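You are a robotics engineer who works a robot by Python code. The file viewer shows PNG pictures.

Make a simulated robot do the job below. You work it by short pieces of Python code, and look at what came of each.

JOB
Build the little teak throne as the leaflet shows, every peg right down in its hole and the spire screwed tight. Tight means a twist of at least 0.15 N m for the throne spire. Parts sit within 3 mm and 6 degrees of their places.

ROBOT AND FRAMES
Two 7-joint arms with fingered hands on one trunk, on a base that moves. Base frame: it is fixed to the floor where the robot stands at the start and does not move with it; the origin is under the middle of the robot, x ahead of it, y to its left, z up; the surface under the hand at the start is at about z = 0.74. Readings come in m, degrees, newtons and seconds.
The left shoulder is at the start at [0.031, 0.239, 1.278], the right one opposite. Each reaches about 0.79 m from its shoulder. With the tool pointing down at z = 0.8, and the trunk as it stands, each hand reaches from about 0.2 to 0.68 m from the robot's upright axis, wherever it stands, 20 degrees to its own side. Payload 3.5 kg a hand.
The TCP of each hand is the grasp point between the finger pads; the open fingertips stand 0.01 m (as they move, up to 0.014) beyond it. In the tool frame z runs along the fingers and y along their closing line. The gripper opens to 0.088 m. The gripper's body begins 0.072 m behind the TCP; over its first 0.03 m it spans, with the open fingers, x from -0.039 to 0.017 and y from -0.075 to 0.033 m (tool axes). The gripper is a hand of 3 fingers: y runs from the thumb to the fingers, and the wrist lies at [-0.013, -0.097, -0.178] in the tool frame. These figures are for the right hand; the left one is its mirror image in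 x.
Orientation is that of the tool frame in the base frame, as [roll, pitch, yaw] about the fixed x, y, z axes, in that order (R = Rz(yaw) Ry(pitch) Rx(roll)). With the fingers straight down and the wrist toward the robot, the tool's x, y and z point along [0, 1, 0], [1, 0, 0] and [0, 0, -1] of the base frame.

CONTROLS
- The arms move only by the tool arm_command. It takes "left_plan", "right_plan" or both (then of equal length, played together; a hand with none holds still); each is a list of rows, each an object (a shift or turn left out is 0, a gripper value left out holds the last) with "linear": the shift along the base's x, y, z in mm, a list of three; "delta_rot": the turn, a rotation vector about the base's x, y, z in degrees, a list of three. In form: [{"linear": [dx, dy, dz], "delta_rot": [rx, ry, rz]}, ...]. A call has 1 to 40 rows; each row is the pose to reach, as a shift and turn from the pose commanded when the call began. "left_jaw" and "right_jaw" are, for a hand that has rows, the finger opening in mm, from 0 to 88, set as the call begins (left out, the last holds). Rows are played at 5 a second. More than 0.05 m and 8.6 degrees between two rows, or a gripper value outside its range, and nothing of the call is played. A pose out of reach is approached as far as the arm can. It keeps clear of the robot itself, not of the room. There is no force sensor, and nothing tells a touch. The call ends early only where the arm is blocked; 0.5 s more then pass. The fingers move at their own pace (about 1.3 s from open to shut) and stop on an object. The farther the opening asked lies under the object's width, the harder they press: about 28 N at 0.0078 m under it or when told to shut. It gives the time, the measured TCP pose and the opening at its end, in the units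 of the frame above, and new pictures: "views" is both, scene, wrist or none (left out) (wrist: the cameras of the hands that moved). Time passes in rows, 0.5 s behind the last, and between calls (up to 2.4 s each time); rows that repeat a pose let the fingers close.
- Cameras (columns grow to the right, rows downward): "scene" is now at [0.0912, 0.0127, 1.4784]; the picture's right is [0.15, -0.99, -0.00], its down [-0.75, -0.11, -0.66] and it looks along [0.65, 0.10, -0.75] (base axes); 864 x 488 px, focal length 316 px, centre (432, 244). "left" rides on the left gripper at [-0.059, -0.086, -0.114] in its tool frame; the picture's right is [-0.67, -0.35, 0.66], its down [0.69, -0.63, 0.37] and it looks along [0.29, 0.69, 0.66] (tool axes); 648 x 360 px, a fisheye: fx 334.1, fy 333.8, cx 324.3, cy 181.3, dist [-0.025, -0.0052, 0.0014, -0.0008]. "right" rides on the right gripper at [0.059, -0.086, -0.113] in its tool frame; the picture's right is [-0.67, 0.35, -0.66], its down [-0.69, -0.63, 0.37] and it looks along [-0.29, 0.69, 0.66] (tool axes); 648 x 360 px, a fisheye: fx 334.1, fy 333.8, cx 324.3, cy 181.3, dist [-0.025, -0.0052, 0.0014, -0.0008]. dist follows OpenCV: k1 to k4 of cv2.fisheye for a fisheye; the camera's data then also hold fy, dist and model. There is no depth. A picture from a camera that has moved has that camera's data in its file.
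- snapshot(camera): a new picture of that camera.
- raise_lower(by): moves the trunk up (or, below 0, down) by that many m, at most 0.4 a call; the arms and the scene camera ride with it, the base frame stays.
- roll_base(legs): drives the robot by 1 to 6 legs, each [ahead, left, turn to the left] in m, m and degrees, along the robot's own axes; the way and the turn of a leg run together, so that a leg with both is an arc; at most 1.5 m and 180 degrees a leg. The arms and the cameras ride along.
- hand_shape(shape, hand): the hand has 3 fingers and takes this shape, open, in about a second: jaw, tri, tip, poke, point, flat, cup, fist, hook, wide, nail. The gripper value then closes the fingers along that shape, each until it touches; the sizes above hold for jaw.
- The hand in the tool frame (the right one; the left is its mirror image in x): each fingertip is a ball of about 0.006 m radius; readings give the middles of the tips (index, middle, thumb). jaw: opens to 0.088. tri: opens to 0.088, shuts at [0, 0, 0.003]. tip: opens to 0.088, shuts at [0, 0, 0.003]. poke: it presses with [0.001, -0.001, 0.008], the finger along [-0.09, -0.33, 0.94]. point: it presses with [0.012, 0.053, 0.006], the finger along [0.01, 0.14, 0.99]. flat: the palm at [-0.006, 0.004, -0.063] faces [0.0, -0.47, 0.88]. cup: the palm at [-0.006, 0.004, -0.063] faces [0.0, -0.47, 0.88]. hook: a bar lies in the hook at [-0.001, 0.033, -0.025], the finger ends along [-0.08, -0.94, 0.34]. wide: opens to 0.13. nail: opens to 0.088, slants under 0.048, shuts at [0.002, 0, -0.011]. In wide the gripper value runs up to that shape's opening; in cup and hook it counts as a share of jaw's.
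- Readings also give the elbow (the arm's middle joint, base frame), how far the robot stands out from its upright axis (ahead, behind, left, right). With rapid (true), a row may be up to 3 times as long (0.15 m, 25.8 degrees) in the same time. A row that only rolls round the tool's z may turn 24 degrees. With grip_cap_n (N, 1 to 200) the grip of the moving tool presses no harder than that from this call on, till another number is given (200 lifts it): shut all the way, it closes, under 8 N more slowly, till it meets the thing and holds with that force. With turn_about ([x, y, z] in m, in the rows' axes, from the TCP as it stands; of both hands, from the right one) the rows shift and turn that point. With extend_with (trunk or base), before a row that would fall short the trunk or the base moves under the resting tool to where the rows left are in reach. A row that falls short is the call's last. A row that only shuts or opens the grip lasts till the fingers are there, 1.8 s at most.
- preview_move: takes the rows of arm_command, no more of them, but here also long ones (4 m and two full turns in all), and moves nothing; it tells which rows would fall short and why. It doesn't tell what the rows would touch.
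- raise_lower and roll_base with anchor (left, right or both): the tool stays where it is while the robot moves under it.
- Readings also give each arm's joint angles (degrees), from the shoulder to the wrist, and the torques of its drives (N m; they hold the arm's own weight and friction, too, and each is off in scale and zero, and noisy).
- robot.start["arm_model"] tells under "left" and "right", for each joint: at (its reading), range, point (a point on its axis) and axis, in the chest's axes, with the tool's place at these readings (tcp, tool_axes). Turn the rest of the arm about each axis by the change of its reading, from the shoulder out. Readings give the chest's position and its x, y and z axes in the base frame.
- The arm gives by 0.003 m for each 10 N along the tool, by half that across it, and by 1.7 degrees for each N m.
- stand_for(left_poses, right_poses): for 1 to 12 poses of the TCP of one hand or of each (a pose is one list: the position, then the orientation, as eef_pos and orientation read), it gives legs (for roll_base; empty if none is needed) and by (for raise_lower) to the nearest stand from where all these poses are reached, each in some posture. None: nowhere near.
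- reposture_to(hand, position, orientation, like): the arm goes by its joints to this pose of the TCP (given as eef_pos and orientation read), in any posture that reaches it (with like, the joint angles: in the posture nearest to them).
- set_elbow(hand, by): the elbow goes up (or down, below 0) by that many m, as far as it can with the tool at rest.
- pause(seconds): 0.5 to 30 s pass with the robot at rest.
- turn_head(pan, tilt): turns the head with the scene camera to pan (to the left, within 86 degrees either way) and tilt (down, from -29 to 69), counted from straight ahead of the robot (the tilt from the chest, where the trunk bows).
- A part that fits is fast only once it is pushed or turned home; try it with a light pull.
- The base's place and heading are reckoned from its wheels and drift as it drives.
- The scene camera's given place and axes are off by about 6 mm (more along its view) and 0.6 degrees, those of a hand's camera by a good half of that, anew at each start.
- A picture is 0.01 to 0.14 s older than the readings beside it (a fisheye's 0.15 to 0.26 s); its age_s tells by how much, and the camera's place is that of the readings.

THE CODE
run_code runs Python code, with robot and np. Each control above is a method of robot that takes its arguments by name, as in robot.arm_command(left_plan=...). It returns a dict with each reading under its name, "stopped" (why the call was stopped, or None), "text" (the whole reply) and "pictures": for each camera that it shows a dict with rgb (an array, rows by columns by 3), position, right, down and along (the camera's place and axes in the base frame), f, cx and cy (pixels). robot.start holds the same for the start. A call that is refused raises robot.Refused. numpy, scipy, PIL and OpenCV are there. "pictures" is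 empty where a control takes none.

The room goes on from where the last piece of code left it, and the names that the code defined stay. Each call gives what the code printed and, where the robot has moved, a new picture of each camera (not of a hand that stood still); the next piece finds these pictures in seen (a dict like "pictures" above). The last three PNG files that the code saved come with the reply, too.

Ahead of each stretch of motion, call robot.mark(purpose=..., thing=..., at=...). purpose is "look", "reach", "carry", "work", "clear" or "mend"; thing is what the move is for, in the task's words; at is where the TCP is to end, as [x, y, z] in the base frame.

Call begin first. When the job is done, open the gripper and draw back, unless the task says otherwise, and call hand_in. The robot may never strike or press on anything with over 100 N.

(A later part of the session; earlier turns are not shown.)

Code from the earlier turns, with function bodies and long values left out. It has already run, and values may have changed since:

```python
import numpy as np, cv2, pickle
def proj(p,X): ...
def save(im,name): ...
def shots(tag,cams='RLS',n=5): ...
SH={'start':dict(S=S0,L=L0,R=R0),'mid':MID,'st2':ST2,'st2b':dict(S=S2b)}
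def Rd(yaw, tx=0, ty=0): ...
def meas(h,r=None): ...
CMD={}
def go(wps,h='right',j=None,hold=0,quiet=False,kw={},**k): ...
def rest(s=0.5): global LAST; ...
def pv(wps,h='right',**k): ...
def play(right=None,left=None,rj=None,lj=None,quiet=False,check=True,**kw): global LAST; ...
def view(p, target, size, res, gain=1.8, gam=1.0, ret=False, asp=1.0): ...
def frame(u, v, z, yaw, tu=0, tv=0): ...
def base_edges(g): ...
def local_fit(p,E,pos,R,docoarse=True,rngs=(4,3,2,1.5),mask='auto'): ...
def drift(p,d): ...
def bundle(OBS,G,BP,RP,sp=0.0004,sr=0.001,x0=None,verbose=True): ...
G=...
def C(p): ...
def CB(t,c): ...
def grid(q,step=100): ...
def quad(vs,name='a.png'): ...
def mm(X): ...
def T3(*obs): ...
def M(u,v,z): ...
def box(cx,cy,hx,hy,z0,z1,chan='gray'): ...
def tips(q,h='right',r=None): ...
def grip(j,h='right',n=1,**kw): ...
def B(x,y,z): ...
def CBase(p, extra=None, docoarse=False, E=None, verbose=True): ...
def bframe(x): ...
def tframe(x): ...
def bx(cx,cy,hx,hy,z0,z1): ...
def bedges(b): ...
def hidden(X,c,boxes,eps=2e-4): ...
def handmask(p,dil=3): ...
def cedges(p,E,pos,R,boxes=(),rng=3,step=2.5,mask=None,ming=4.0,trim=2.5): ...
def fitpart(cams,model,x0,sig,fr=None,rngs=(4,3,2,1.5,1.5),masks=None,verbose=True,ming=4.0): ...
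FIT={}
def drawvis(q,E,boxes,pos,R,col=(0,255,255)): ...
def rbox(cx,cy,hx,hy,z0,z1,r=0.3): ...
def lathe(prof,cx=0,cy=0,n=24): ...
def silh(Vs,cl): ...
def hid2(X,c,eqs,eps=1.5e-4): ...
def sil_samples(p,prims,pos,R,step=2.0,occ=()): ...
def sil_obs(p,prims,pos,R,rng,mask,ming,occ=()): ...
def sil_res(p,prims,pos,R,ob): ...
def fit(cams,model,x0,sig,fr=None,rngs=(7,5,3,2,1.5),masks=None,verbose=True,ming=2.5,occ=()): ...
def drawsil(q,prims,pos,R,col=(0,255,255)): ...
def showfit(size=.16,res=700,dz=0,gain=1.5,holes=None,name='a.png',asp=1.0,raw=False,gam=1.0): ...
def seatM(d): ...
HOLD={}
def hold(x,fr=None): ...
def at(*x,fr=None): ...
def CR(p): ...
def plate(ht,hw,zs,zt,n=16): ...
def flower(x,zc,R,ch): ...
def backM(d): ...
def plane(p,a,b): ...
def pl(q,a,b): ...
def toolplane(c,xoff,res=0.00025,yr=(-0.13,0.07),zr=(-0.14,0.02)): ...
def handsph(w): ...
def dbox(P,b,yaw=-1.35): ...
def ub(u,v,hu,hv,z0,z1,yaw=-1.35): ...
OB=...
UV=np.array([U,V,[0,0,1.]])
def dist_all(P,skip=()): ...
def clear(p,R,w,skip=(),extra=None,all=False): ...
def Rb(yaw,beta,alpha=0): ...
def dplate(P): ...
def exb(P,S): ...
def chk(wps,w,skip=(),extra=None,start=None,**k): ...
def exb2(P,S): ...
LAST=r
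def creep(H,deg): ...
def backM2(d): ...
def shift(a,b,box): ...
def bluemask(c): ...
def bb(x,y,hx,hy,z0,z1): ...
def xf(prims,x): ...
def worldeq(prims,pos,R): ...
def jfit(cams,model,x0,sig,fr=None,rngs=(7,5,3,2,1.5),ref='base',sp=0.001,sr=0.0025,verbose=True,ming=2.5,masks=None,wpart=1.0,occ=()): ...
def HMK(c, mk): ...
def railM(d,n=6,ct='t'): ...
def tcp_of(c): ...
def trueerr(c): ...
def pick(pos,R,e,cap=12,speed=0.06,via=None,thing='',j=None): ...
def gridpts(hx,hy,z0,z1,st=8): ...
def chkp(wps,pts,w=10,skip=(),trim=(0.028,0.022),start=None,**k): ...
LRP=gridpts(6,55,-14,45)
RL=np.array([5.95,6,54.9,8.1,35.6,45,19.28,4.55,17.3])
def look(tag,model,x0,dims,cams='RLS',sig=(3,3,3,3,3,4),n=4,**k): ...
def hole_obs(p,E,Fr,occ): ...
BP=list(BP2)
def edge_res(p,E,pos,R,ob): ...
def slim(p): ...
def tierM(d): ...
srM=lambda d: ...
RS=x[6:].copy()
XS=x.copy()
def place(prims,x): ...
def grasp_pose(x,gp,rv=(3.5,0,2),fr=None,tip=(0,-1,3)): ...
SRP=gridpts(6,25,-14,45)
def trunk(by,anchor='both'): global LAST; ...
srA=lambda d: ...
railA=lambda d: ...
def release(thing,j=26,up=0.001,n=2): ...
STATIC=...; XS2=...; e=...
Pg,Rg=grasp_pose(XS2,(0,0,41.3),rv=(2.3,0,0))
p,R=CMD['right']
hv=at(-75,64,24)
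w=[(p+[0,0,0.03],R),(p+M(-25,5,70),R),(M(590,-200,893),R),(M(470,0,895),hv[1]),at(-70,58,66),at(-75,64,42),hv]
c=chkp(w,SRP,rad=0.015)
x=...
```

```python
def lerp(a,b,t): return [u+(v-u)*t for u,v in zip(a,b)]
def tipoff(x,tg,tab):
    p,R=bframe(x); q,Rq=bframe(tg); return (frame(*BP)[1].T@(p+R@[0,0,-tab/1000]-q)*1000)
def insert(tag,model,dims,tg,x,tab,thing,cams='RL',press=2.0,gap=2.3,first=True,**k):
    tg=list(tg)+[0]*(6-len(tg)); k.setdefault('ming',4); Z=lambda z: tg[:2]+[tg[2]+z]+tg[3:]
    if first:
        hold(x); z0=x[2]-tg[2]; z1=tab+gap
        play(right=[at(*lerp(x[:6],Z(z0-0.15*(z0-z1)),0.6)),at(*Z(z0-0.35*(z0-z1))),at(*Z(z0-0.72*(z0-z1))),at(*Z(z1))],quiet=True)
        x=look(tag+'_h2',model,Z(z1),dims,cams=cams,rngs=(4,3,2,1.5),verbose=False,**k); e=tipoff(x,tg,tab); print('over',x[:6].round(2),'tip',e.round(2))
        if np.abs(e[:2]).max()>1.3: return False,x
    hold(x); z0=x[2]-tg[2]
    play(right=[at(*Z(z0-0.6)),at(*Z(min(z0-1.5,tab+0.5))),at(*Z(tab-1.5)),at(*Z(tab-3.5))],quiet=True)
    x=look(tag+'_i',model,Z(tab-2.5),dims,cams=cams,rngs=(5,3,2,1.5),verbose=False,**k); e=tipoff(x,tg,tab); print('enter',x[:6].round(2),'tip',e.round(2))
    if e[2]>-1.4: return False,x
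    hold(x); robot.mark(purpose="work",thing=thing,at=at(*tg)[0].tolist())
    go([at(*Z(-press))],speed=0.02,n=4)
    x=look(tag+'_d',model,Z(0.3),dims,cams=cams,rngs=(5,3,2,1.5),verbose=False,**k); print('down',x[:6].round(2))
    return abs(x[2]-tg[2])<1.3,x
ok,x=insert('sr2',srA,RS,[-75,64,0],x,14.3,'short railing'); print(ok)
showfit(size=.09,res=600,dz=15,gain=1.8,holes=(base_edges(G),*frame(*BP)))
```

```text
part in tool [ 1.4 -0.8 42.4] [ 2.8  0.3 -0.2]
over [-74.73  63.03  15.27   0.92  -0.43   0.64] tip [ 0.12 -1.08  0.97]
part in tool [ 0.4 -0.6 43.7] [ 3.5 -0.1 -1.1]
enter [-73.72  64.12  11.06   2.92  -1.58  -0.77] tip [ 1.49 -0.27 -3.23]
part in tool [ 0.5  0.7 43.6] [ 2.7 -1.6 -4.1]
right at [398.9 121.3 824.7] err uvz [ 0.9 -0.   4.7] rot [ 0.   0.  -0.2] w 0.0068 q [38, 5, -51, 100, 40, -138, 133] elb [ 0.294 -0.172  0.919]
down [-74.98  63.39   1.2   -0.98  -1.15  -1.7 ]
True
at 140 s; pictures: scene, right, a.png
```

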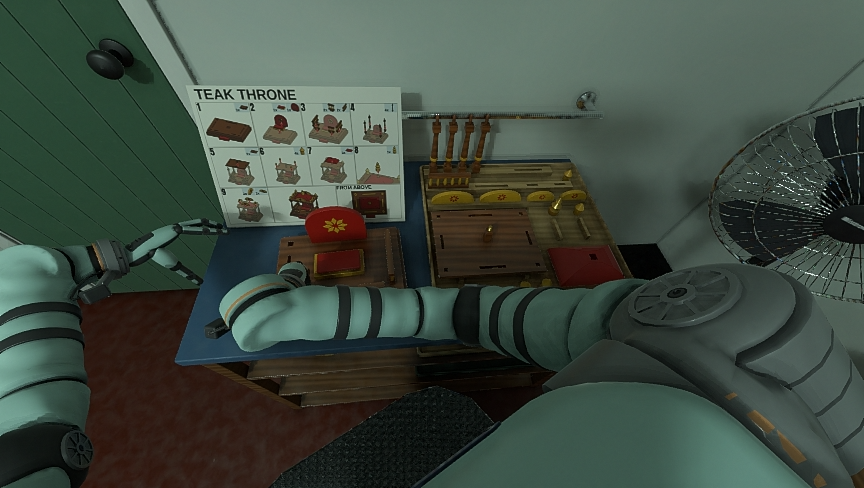

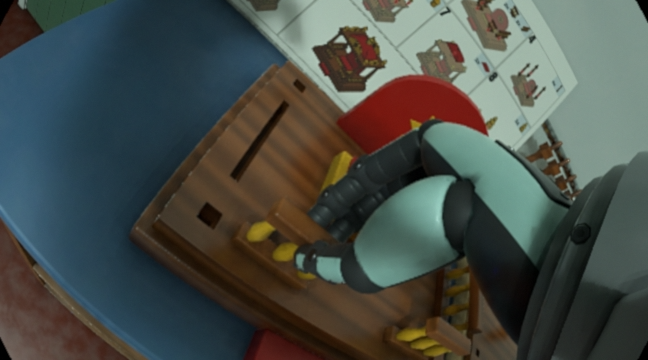

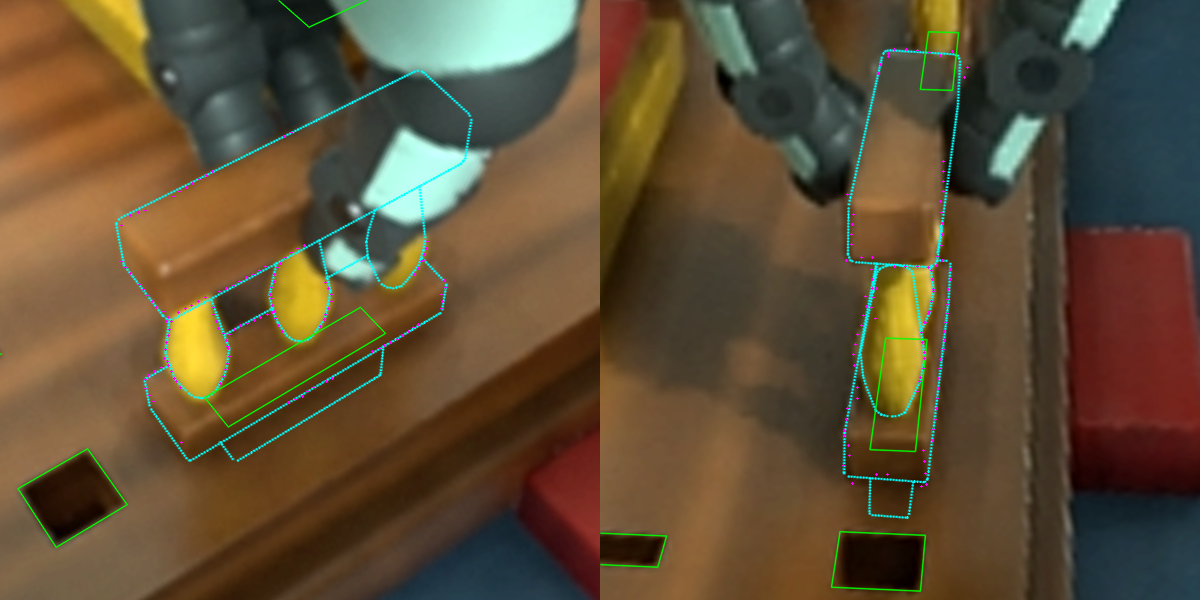

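```python
release('short railing'); OB['railFL']=bb(-75,64,6,25,0,45); STATIC+=[(rbox(-75,64,6,25,0,45),None)]
_dist_all=dist_all
def dist_all(P,skip=()):
    D=_dist_all(P,skip); S=handsph(LAST['left_gripper_width']*1000)[::2]; p,R=CMD['left']; Q=(p*1000+(S[:,:3]*[-1,1,1])@R.T)@UV.T
    if 'lefthand' not in skip: D['lefthand']=(np.linalg.norm(P[:,None]-Q[None],axis=2)-S[:,3]).min(1)
    return D
p,R=CMD['right']; Rg=grasp_pose(XS2,(0,0,41),rv=(2.5,0,0))[1]
w=[(p+[0,0,0.032],R),(M(470,-20,865),Rg),(M(620,-180,862),Rg),(M(715,-205.5,838),Rg)]
chk(w,24,skip=('railFL',),rad=0.015)
if pv(w,speed=0.2,rad=0.015):
    robot.mark(purpose="reach",thing="long railing",at=M(717,-205.5,808).tolist())
    go(w,speed=0.2,rad=0.015); rest(); o=shots('lr1_pre','RLS')
    cams=[C(o['R']),C(SH['lr2_pre']['R']),C(SH['w2']['R'])]
    x=jfit(cams,railM,np.r_[717,-205.5,763.6,-1.4,0,0,RL],[3,3,0.4,1,.3,2]+[0]*9,fr=tframe,ref='roof',rngs=(7,5,3,2,1.5)); XL1=x.copy(); e=trueerr(FIT['cams'][0])
    showfit(size=.14,res=500,dz=24,gain=2.2)
    x=jfit([C(o['L']),C(o['S'])],srA,np.r_[-75,64,0,0,0,0,RS],[.5,.5,2,1,1,1]+[0]*9,verbose=False,rngs=(3,2,1.5),ming=4) if False else None
    save(view(C(o['L']),B(-30,20,15),.24,1200,gain=2,asp=0.7),'b.png')
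```

```text
min clear 12.2 pil2 at [ 715.  -205.5  838. ]
15 every row is in reach
right at [ 715.6 -206.9  839.2] err uvz [ 0.6 -1.4  1.2] rot [-0.2  0.2 -0.1] w 0.0254 q [36, 53, -25, 80, 51, -75, 70] elb [ 0.376 -0.388  1.025]
fit [717.38, -206.23, 762.38, -1.41, -0.14, -0.03, 5.95, 6.0, 54.9, 8.1, 35.6, 45.0, 19.28, 4.55, 17.3] 
 sd [0.15, 0.21, 0.26, 0.12, 0.14, 0.11, 0.0, 0.0, 0.0, 0.0, 0.0, 0.0, 0.0, 0.0, 0.0]
   right [ 1.1 -0.3 -0.7 -0.3  1.2 -0.2] (370, 0.2) []
   right [ 0.5 -0.6  0.6  2.   0.5  1.4] (381, 0.17) [(51, 0.18)]
   right [ 0.5  1.6 -1.2  0.7  2.3 -1.5] (289, 0.23) [(125, 0.12)]
true tcp - cmd [ 1.3 -0.1  0.8] [-0.13  0.2  -0.13]
at 145 s; pictures: scene, right, a.png, b.png
```

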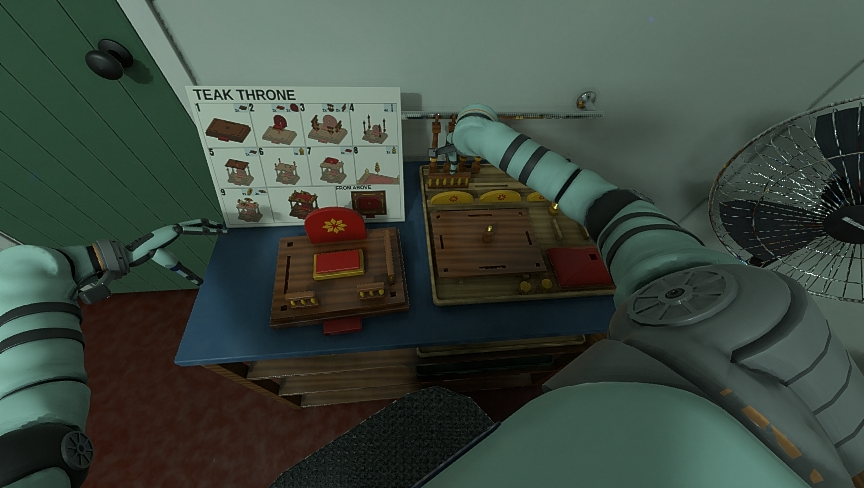

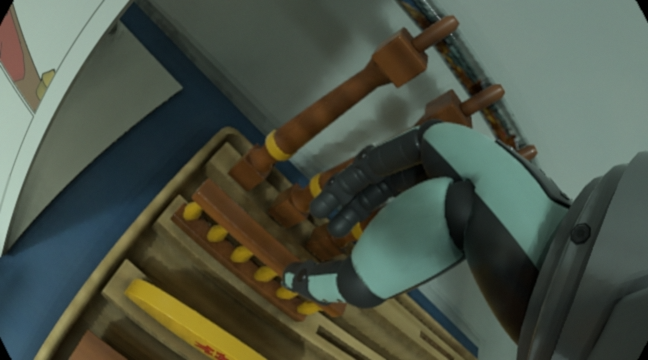

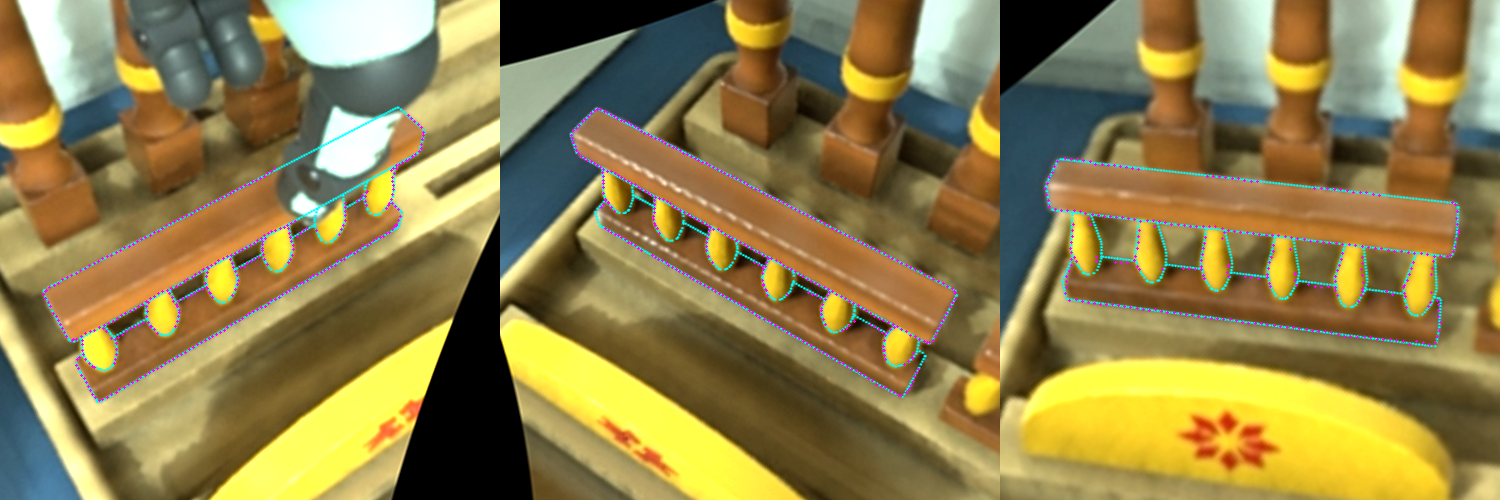

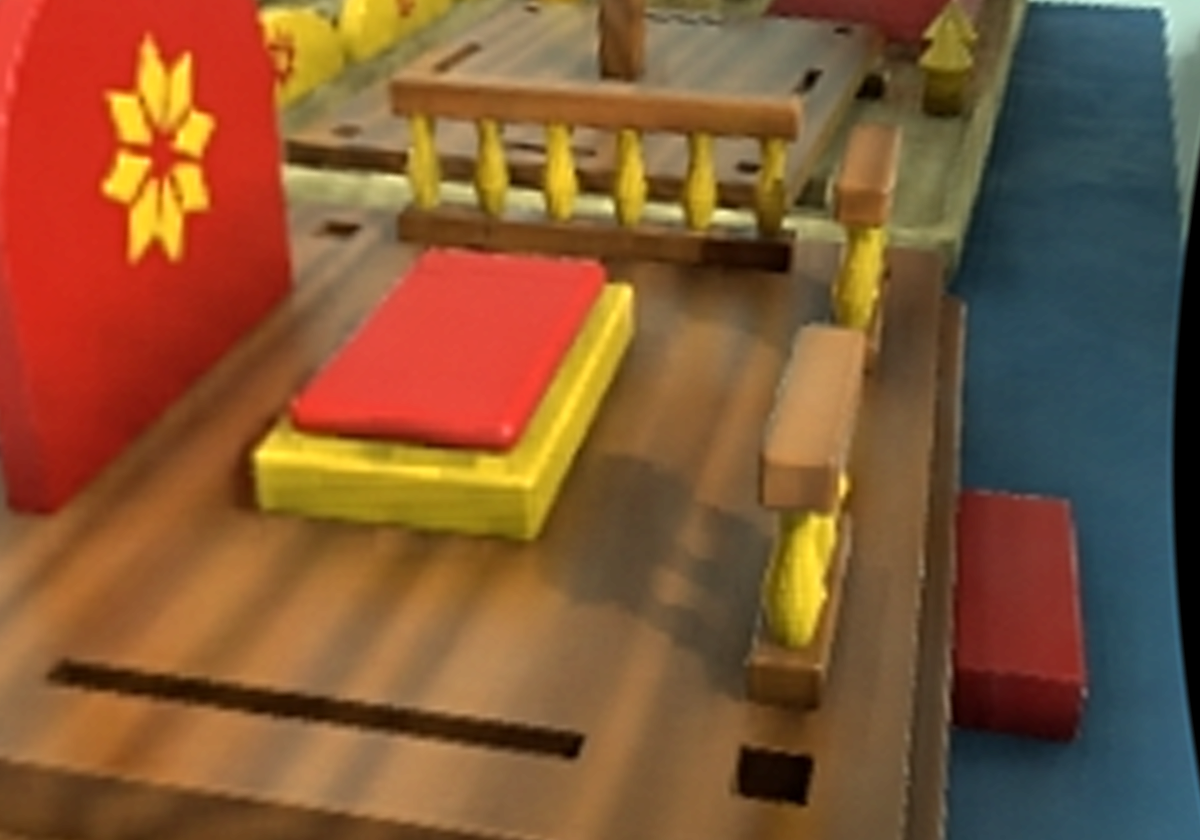

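```python
Pg,Rg=grasp_pose(XL1,(0,0,41.5),rv=(2.5,0,0.5))
pick(Pg,Rg,e,via=(Pg-e+[0,0,0.015],Rg),thing='long railing')
hold(XL1,tframe); del OB['lrail1']
p,R=CMD['right']; hv=at(0,105,25,90)
w=[(p+[0,0,0.03],R),(p+M(-22,0,70),R),(M(590,-170,895),Rd(25)),(M(478,-50,900),Rd(75)),at(-4,95,74,90),at(0,105,46,90),hv]
c=chkp(w,LRP,rad=0.015,wspeed=35,speed=0.18)
if c>4 and pv(w,speed=0.18,rad=0.015):
    robot.mark(purpose="carry",thing="long railing",at=at(0,105,0,90)[0].tolist())
    go(w,speed=0.18,rad=0.015)
    x=look('lr1_h',railA,[0,105,25,90],RL,cams='RL',rngs=(10,7,5,3,2,1.5),ming=4); hold(x); trueerr(FIT['cams'][0])
    showfit(size=.14,res=750,dz=12,gain=1.8,holes=(base_edges(G),*frame(*BP)))
```

```text
right at [ 718.3 -206.3  805.9] err uvz [ 1.4 -0.2 -0.2] rot [-0.1  0.3 -0.3] w 0.0072 q [35, 50, -26, 75, 47, -69, 68] elb [ 0.375 -0.377  1.015]
[[0.0046, 0.0112, 0.003], [-0.0086, 0.0115, 0.0024], [-0.0002, -0.0087, 0.0028]]
part in tool [-0.1 -1.4 43.7] [ 2.5 -0.1  0.5]
hand (np.float64(14.3), 'pil2', array([ 716.9, -206.1,  806.9])) part (np.float64(12.4), 'railFL', array([471.2, 158.8, 888. ]))
22 every row is in reach
right at [474.4 168.2 849.1] err uvz [0.7 1.1 1.8] rot [-0.  -0.4  0. ] w 0.0072 q [54, 24, -45, 81, 83, -72, 0] elb [ 0.397 -0.206  1.002]
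fit [-0.01, 104.4, 24.38, 92.71, 1.53, 1.43, 5.95, 6.0, 54.9, 8.1, 35.6, 45.0, 19.28, 4.55, 17.3] 
 sd [0.1, 0.08, 0.1, 0.09, 0.09, 0.17, 0.0, 0.0, 0.0, 0.0, 0.0, 0.0, 0.0, 0.0, 0.0]
   right [-1.   1.6 -0.2  0.8  1.1  0.2] (264, 0.2) [(79, 0.1), (57, 0.1), (97, 0.13)]
   left [-1.3  1.4  0.7 -0.6 -2.4 -2. ] (284, 0.28) [(97, 0.14), (166, 0.09), (104, 0.22)]
part in tool [-0.1 -2.1 44.3] [ 3.9  1.4 -2.2]
true tcp - cmd [ 1.   0.  -0.1] [-0.26 -0.33  0.11]
at 154 s; pictures: scene, right, a.png
```

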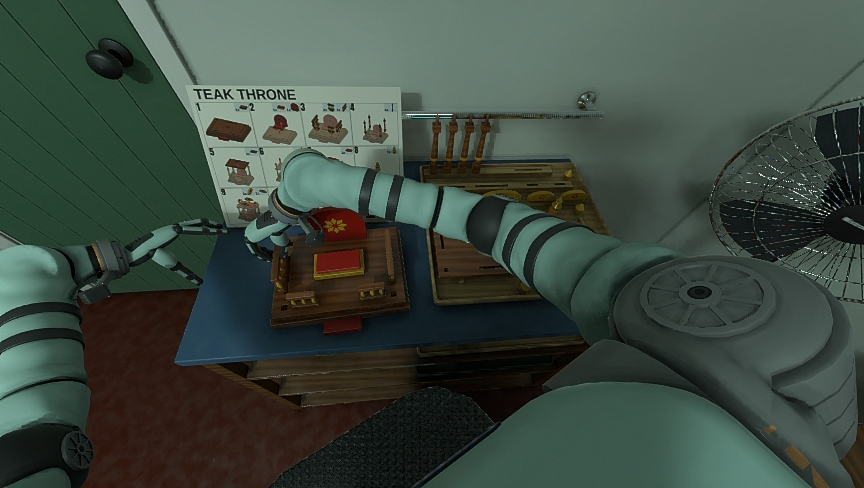

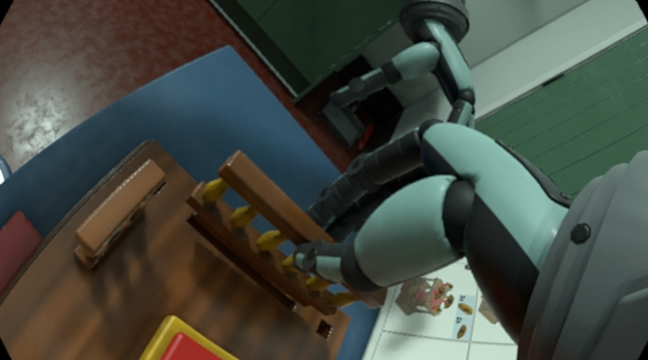

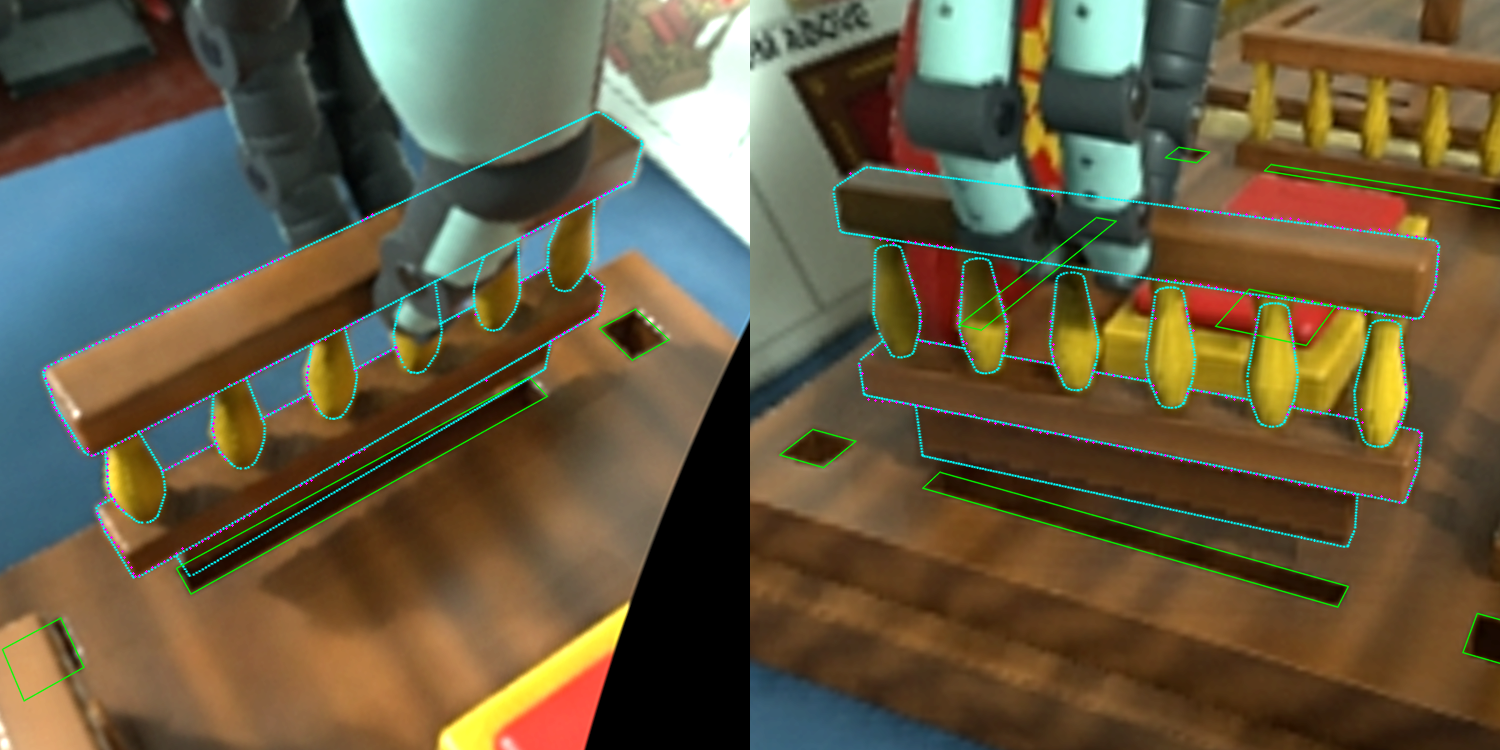

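```python
def insert(tag,model,dims,tg,x,tab,thing,cams='RL',press=2.0,gap=2.6,first=True,need=1.4,**k):
    tg=list(tg)+[0]*(6-len(tg)); k.setdefault('ming',4); Z=lambda z: tg[:2]+[tg[2]+z]+tg[3:]
    if first:
        hold(x); z0=x[2]-tg[2]; z1=tab+gap
        play(right=[at(*lerp(x[:6],Z(z0-0.15*(z0-z1)),0.6)),at(*Z(z0-0.35*(z0-z1))),at(*Z(z0-0.72*(z0-z1))),at(*Z(z1))],quiet=True)
        x=look(tag+'_h2',model,Z(z1),dims,cams=cams,rngs=(4,3,2,1.5),verbose=False,**k); e=tipoff(x,tg,tab); print('over',x[:6].round(2),'tip',e.round(2))
        if np.abs(e[:2]).max()>1.3 or abs(x[3]-tg[3])>2.5: return False,x
    hold(x); z0=x[2]-tg[2]
    play(right=[at(*Z(z0-0.6)),at(*Z(min(z0-1.5,tab+0.5))),at(*Z(tab-1.5)),at(*Z(tab-3.5))],quiet=True)
    x=look(tag+'_i',model,Z(tab-2.5),dims,cams=cams,rngs=(5,3,2,1.5),verbose=False,**k); e=tipoff(x,tg,tab); print('enter',x[:6].round(2),'tip',e.round(2))
    if e[2]>-need: return False,x
    robot.mark(purpose="work",thing=thing,at=at(*tg)[0].tolist())
    c,Rc=CMD['right']; go([(c-[0,0,(min(x[2]-tg[2],tab-3)+press)/1000],Rc)],speed=0.02,n=4)
    x=look(tag+'_d',model,Z(0.3),dims,cams=cams,rngs=(5,3,2,1.5),verbose=False,**k); print('down',x[:6].round(2))
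    return abs(x[2]-tg[2])<1.3,x
ok,x=insert('lr1',railA,RL,[0,105,0,90],x,14.3,'long railing'); print(ok)
showfit(size=.14,res=700,dz=15,gain=1.8,holes=(base_edges(G),*frame(*BP)))
```

```text
part in tool [-0.1 -2.1 44.3] [ 3.9  1.4 -2.2]
over [ -0.64 105.01  16.56  87.3    0.2   -0.8 ] tip [-0.68  0.21  2.26]
False
at 155 s; pictures: scene, right, a.png
```

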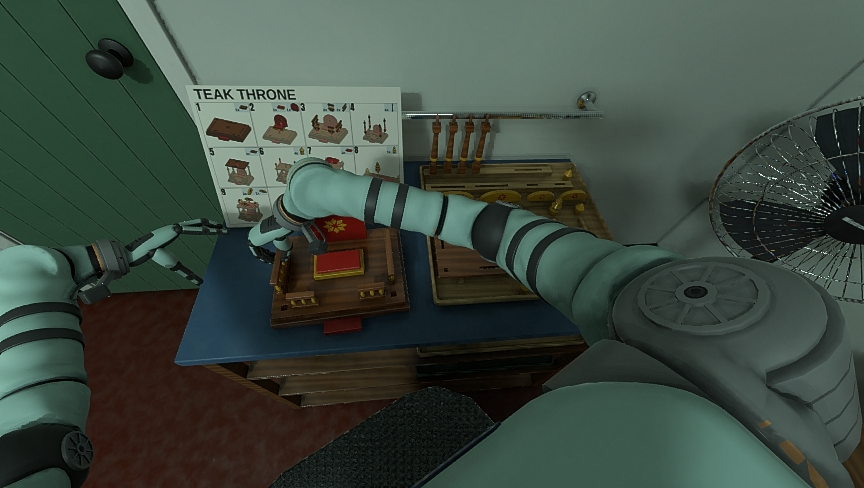

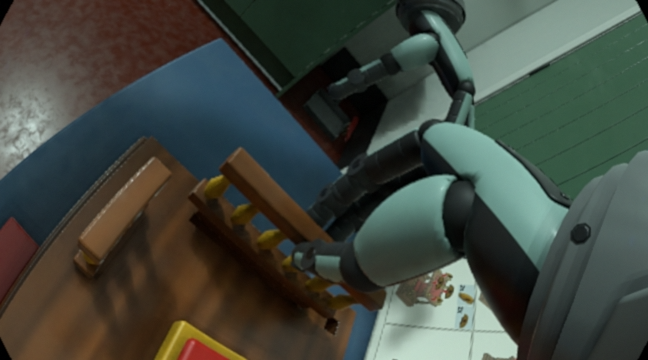

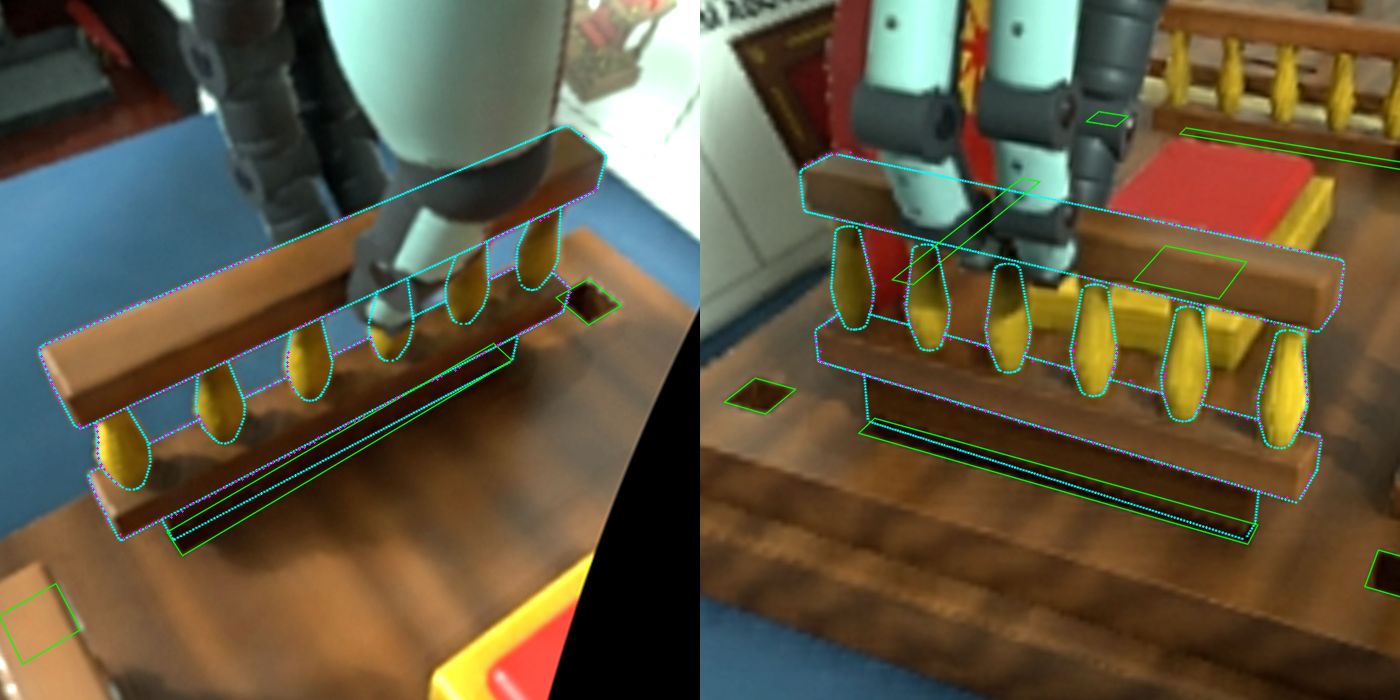

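```python
for i in range(3):
    x=look('lr1_w',railA,x[:6],RL,cams='RL',rngs=(5,3,2,1.5),ming=4,verbose=False); print(LAST['time'],x[:6].round(2),LAST['right_gripper_width'],LAST['right_fingertips'])
```

```text
155.9 [ -0.55 105.1   16.66  87.12   0.18  -0.88] 0.0068 [[0.0058, 0.0102, 0.0028], [-0.0094, 0.0103, 0.0028], [0.0007, -0.0089, 0.0029]]
156.4 [ -0.59 105.09  16.62  87.09   0.16  -0.92] 0.0068 [[0.0058, 0.0102, 0.0028], [-0.0094, 0.0103, 0.0028], [0.0007, -0.0089, 0.0029]]
156.9 [ -0.59 105.11  16.65  87.06   0.15  -0.93] 0.0068 [[0.0058, 0.0102, 0.0028], [-0.0094, 0.0103, 0.0028], [0.0007, -0.0089, 0.0029]]
at 157 s; pictures: scene
```

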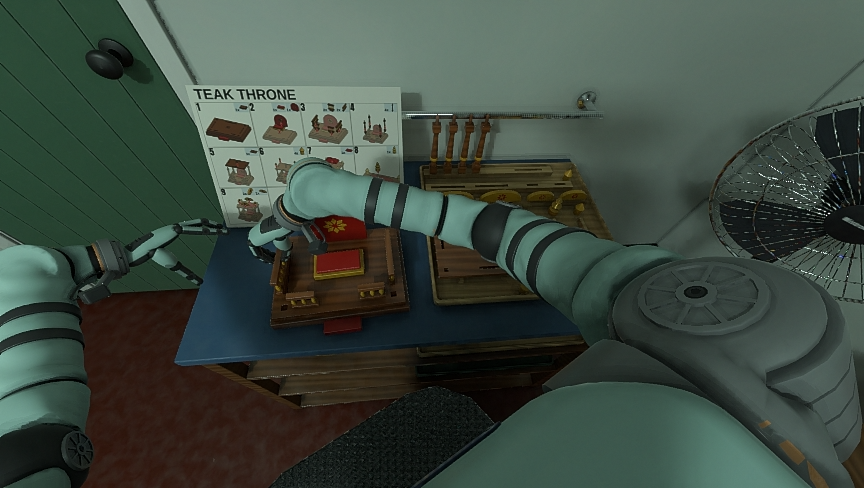

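```python
hold(x)
play(right=[at(-0.3,105,16.7,88.5,0.1,-0.5),at(0,104.9,16.5,90),at(0,104.9,15.9,90)],quiet=True)
x=look('lr1_h3',railA,[0,105,16,90],RL,cams='RL',rngs=(5,3,2,1.5),ming=4,verbose=False); e=tipoff(x,[0,104.9,0,90,0,0],14.3); print(x[:6].round(2),e.round(2))
if np.abs(e[:2]).max()<1.2 and abs(x[3]-90)<1.2:
    ok,x=insert('lr1',railA,RL,[0,104.9,0,90],x,14.3,'long railing',first=False); print(ok)
showfit(size=.14,res=700,dz=15,gain=1.8,holes=(base_edges(G),*frame(*BP)))
```

```text
part in tool [ 0.5 -2.  44.5] [3.  1.5 0.8]
[ 2.2000e-01  1.0496e+02  1.6360e+01  8.9760e+01 -7.0000e-02  1.9000e-01] [0.24 0.02 2.06]
part in tool [ 0.3 -1.9 44.1] [3.2 1.4 1. ]
enter [ -0.39 104.39  10.44  90.1   -0.2    0.11] tip [-0.34 -0.54 -3.86]
right at [474.3 166.6 824.3] err uvz [ 1.4 -0.3  3.3] rot [-0.4 -0.2 -0. ] w 0.008 q [52, 23, -46, 79, 80, -68, -4] elb [ 0.39  -0.21   0.988]
down [ -0.4  104.52   0.82  90.23   0.13   0.23]
True
at 161 s; pictures: scene, right, a.png
```

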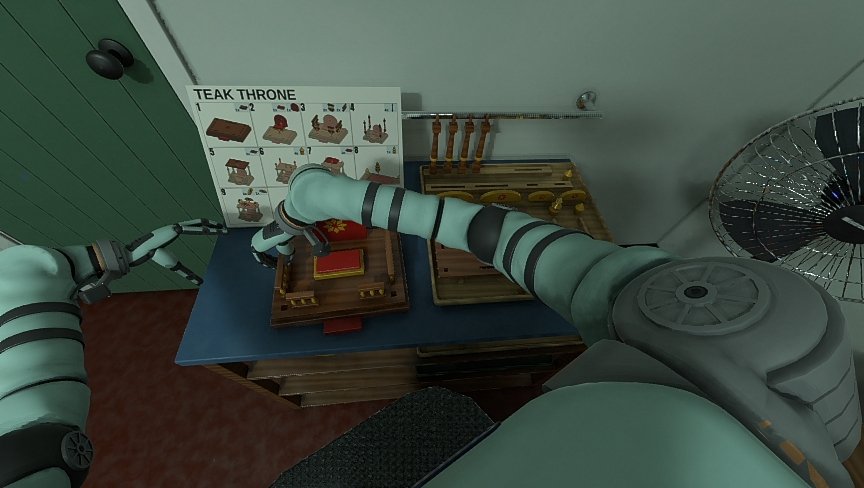

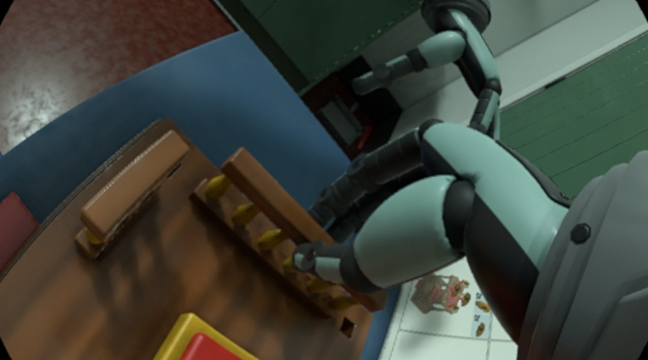

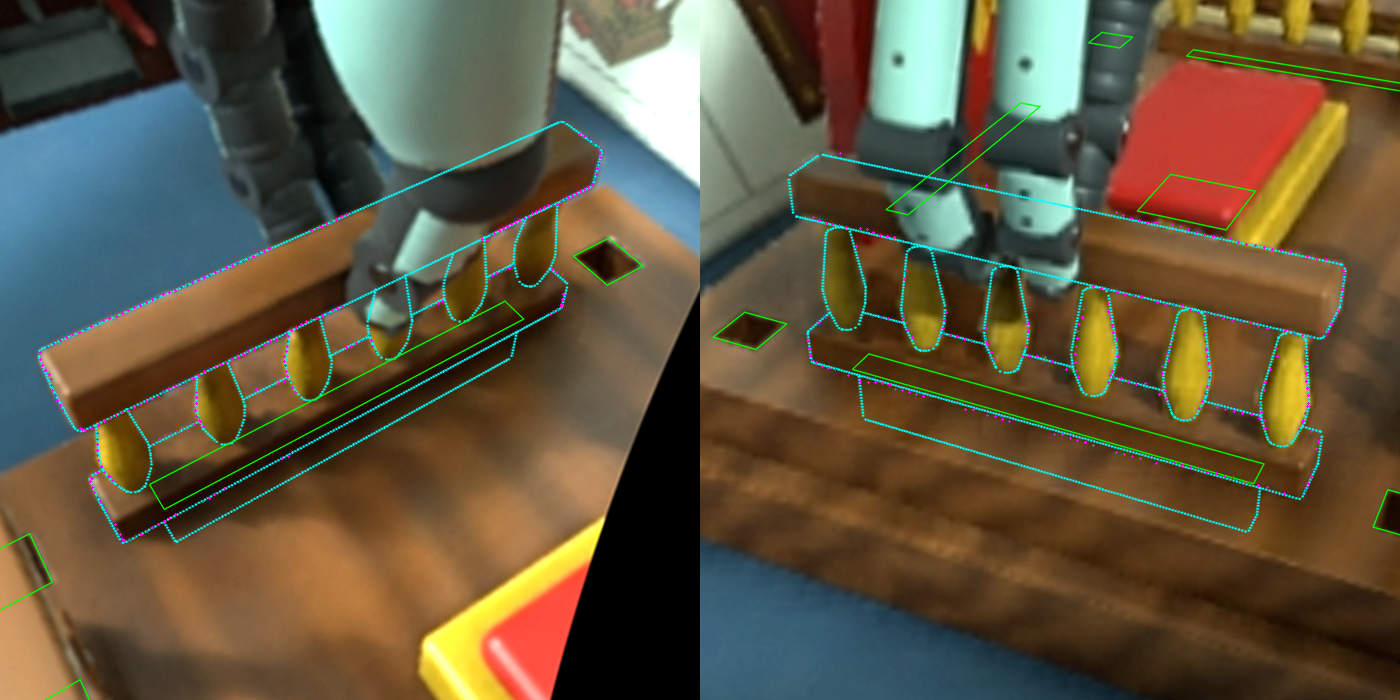

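```python
release('long railing'); OB['railL']=bb(0,105,55,6,0,45); STATIC+=[(rbox(0,105,55,6,0,45),None)]
def pilM(d,ct='t',peg=False):
    hb,z1,zr0,zr1,rr,rs0,rs1,zc0,zc1,hc,rp,zp=d[:12]
    out=[(rbox(0,0,hb,hb,0,z1,0.7),ct),(lathe([(rr-.6,zr0),(rr,zr0+1.5),(rr,zr1-1.5),(rr-.6,zr1)],n=20),'y'),
         (lathe([(rs0,zr1),(rs1,zc0-14)],n=20),ct,lambda X:(X[:,2]>zr1+4)&(X[:,2]<zc0-17)),
         (rbox(0,0,hc,hc,zc0,zc1,0.7),ct),(lathe([(rp,zc1),(rp,zp-3),(rp*.6,zp)],n=12),ct,lambda X:X[:,2]>zc1+2),
         (lathe([(7,z1),(7,zr0)],n=12),None),(lathe([(rs1,zc0-14),(rs1+1.5,zc0)],n=12),None)]
    if peg: out.append((rbox(0,0,5.5,5.5,-d[12],0.01),None))
    return out
PL=[10,20,40,48,9,8,6.3,130,150,10,4,173]
cams=[C(SH[t]['R']) for t in ('lr2_pre','w2','back_pre','back_up2')]+[C(SH['w3']['S'])]
x=jfit(cams,pilM,np.r_[776,-292,763,-1.4,0,0]+0 if False else np.r_[776,-292,763,-1.4,0,0,PL],[3,3,1,4,2,2,1,3,3,3,1,1,1,3,3,1,1,3],fr=tframe,ref='roof',rngs=(7,5,3,2,1.5,1.5)); PL=x[6:].copy(); XP={4:x.copy()}
FIT['cams']=FIT['cams'][:4]; showfit(size=.1,res=400,dz=88,gain=2.2,asp=2.1)
```

```text
fit [774.36, -292.53, 763.1, -1.62, -0.07, 0.04, 9.79, 21.86, 42.06, 49.11, 9.63, 9.07, 5.77, 130.47, 147.8, 9.65, 3.61, 173.0] 
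 sd [0.48, 0.27, 0.58, 0.92, 0.09, 0.15, 0.11, 0.56, 0.42, 2.87, 0.23, 0.25, 0.15, 0.49, 0.5, 0.11, 0.09, 3.0]
   right [-0.5 -0.6  1.2  1.   0.9 -0.7] (103, 0.18) [(50, 0.18)]
   right [ 0.3  1.2  0.  -0.9 -0.  -1.7] (60, 0.14) [(124, 0.1)]
   right [ 0.2  0.5 -0.4 -0.5  0.1 -1.1] (74, 0.21) []
   right [-0.3 -0.4 -0.4  0.4 -1.1  0.2] (54, 0.22) [(29, 0.16)]
   scene [-0.1 -0.  -0.3  0.1  0.6 -1.1] (22, 0.23) [(82, 0.12)]
at 162 s; pictures: scene, right, a.png
```

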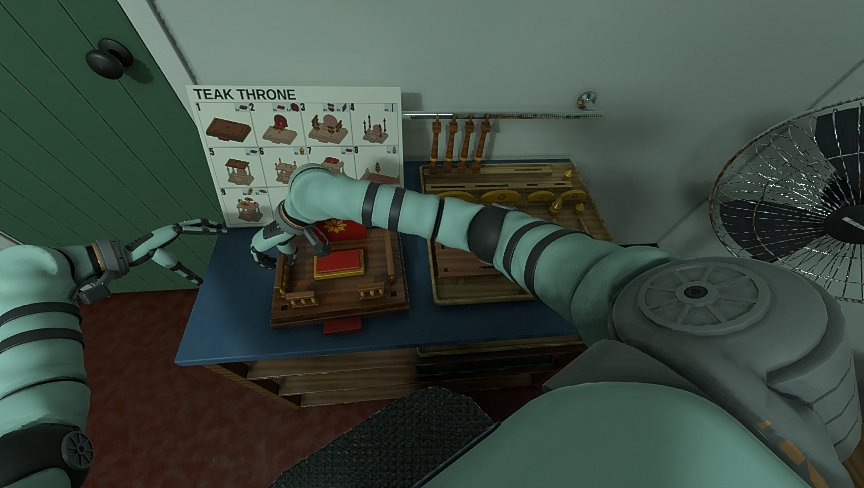

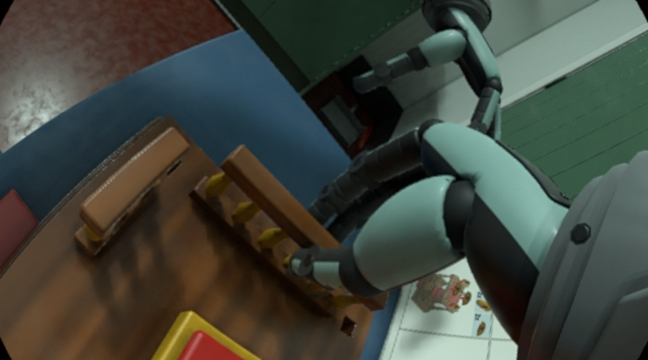

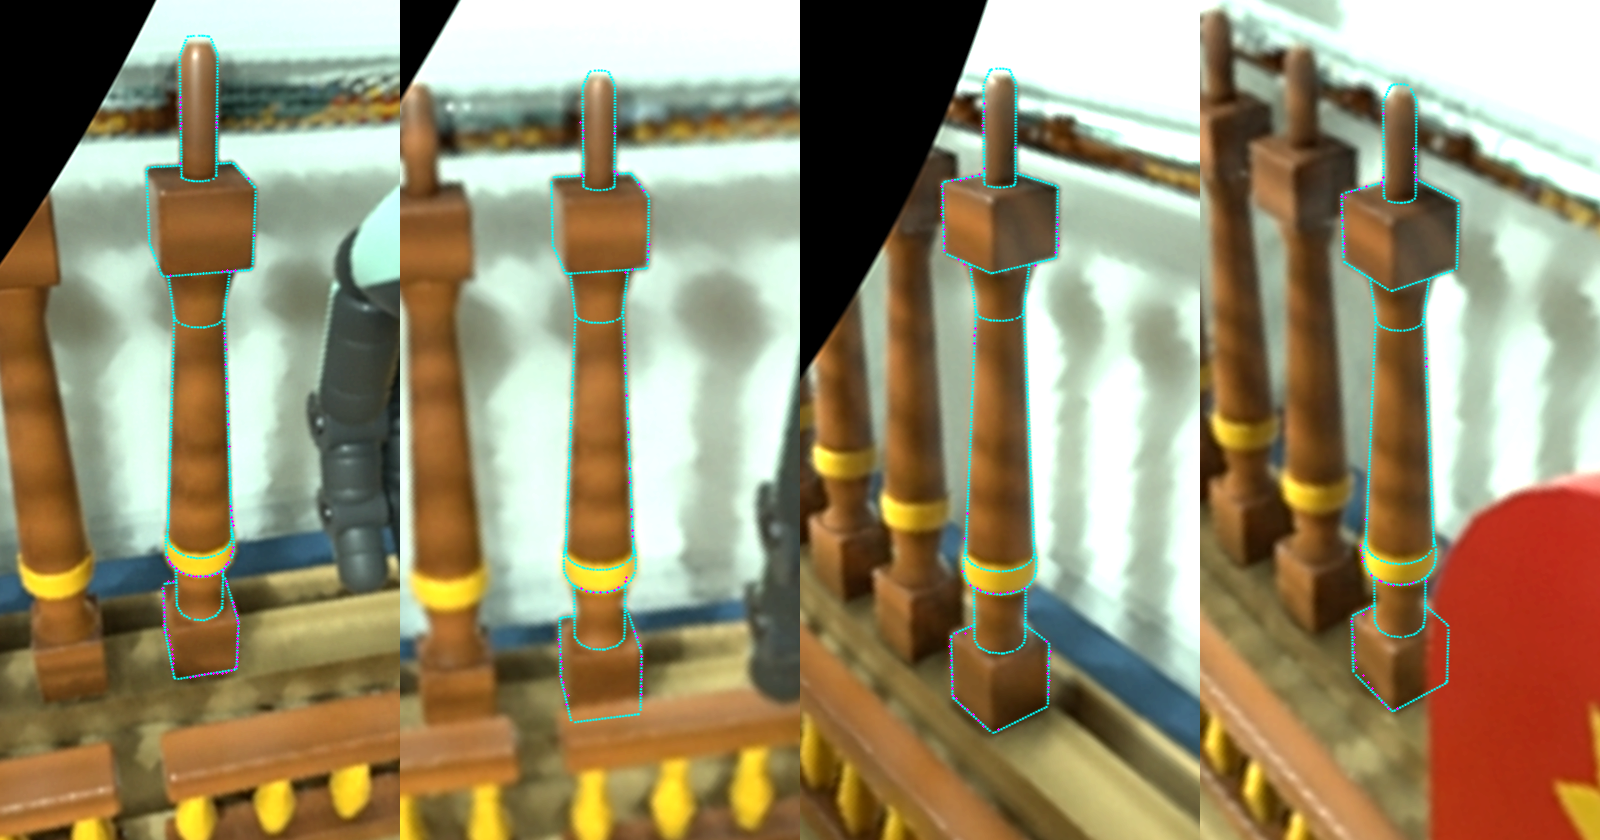

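```python
_colmask=handmask
def geomask(p,infl=5):
    H,Wd=p['rgb'].shape[:2]; m=np.zeros((H,Wd),np.uint8); r=p['rd']
    for h in ('right','left'):
        if p['cam']==h:
            poly=np.array([(648,135),(498,125),(428,110),(400,200),(330,265),(345,320),(400,330),(530,360),(648,360)])
            if h=='left': poly=poly*[-1,1]+[648,0]
            cv2.fillPoly(m,[poly],1)
        pp,R=meas(h,r); S=handsph(max(r[h+'_gripper_width']*1000,8)); X=pp+(S[:,:3]*([1,1,1] if h=='right' else [-1,1,1]))@R.T/1000; rad=S[:,3]+infl
        if p['cam']==h: k=S[:,2]>-100; X=X[k];rad=rad[k]
        else:
            el=np.array(r[h+'_elbow']); wr=pp+R@np.array([0,-.097,-.178]); X=np.r_[X,wr+np.linspace(0,1,12)[:,None]*(el-wr)]; rad=np.r_[rad,[65]*12]
        d=X-p['position']; D=np.linalg.norm(d,axis=1); ok=(d@p['along'])/D>0.3
        for q,rr,dd in zip(proj(p,X[ok]),rad[ok],D[ok]): cv2.circle(m,(int(q[0]),int(q[1])),int(p['f']*rr/1000/dd*1.15)+1,1,-1)
    return m
def handmask(p,dil=3):
    if 'rd' not in p: return _colmask(p,dil)
    return 1-((1-_colmask(p,dil))&geomask(p))
def HMK(c,mk): return mk
def barM(d): return [(lathe([(d[0],-200),(d[0],170)],n=24)[:,[0,2,1]],'a',lambda X: np.abs(X[:,1]+15)<180)]
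cams=[C(SH[t]['R']) for t in ('lr2_pre','w2','back_pre','back_up2')]+[C(SH['w3']['S'])]
x=jfit(cams,pilM,np.r_[XP[4][:6],PL],[3,3,1,4,2,2,1,3,3,1,1,1,1,3,3,1,1,3],fr=tframe,ref='roof',rngs=(4,3,2,1.5,1.5)); PL=x[6:].copy(); XP={4:x.copy()}; c4=FIT['cams']
for i,v in ((1,-172.5),(2,-212.5),(3,-252.5)):
    cams=[C(SH[t]['R']) for t in ('lr2_pre','w2','lr1_pre','back_up2')]+[C(SH['w3']['S'])]
    XP[i]=jfit(cams,pilM,np.r_[774.4+(v+292.5)*0.024,v,763,-1.4,0,0,PL],[2,2,.5,2,1,1]+[0]*12,fr=tframe,ref='roof',rngs=(5,3,2,1.5),verbose=False); print(i,XP[i][:6].round(2))
cb=c4[:4]+[C(SH[t]['R']) for t in ('back_g','back_up','sr1_pre')]+c4[4:]
xb=fit(cb,barM,[791,-400,923.5,-1.4,0,0,8],[4,0,4,.5,.3,0,1],fr=tframe,rngs=(6,4,3,2),ming=3)
FIT['cams']=[cb[i] for i in (0,2,4)];FIT['obs']=[FIT['obs'][i] for i in (0,2,4)]; showfit(size=.25,res=550,gain=1.6)
```

```text
fit [774.06, -292.51, 763.24, -1.01, -0.07, 0.12, 9.72, 22.12, 42.09, 49.18, 9.65, 9.0, 5.77, 130.46, 147.75, 9.63, 3.73, 171.71] 
 sd [0.4, 0.25, 0.55, 0.58, 0.08, 0.13, 0.09, 0.46, 0.38, 0.99, 0.18, 0.09, 0.07, 0.42, 0.44, 0.06, 0.05, 0.48]
   right [-0.3 -0.7  1.3  0.5 -0.1 -0.7] (284, 0.14) [(50, 0.19)]
   right [ 0.3  1.3 -0.1 -0.5  0.2 -1.6] (156, 0.18) [(125, 0.1)]
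   right [ 0.3  0.5 -0.6 -0.5  0.1 -1.2] (175, 0.12) []
   right [-0.4 -0.4 -0.5  0.7 -1.  -0.1] (141, 0.15) [(29, 0.19)]
   scene [-0.1 -0.1 -0.2  0.1  0.7 -0.7] (69, 0.14) [(82, 0.13)]
1 [ 7.7753e+02 -1.7281e+02  7.6283e+02 -1.0800e+00 -9.0000e-02  4.0000e-02]
2 [ 7.7601e+02 -2.1275e+02  7.6310e+02 -2.1700e+00 -9.0000e-02  1.9000e-01]
3 [ 7.7502e+02 -2.5265e+02  7.6315e+02 -1.0400e+00 -8.0000e-02  1.4000e-01]
fit [786.76, -400.0, 923.29, -1.31, -0.12, 0.0, 6.56] 
 sd [0.14, 0.0, 0.05, 0.07, 0.02, 0.0, 0.02] [(56, 0.29), (74, 0.51), (369, 1.01), (317, 0.4), (291, 0.81), (508, 0.58), (88, 0.61), (138, 0.8)]
at 162 s; pictures: a.png
```

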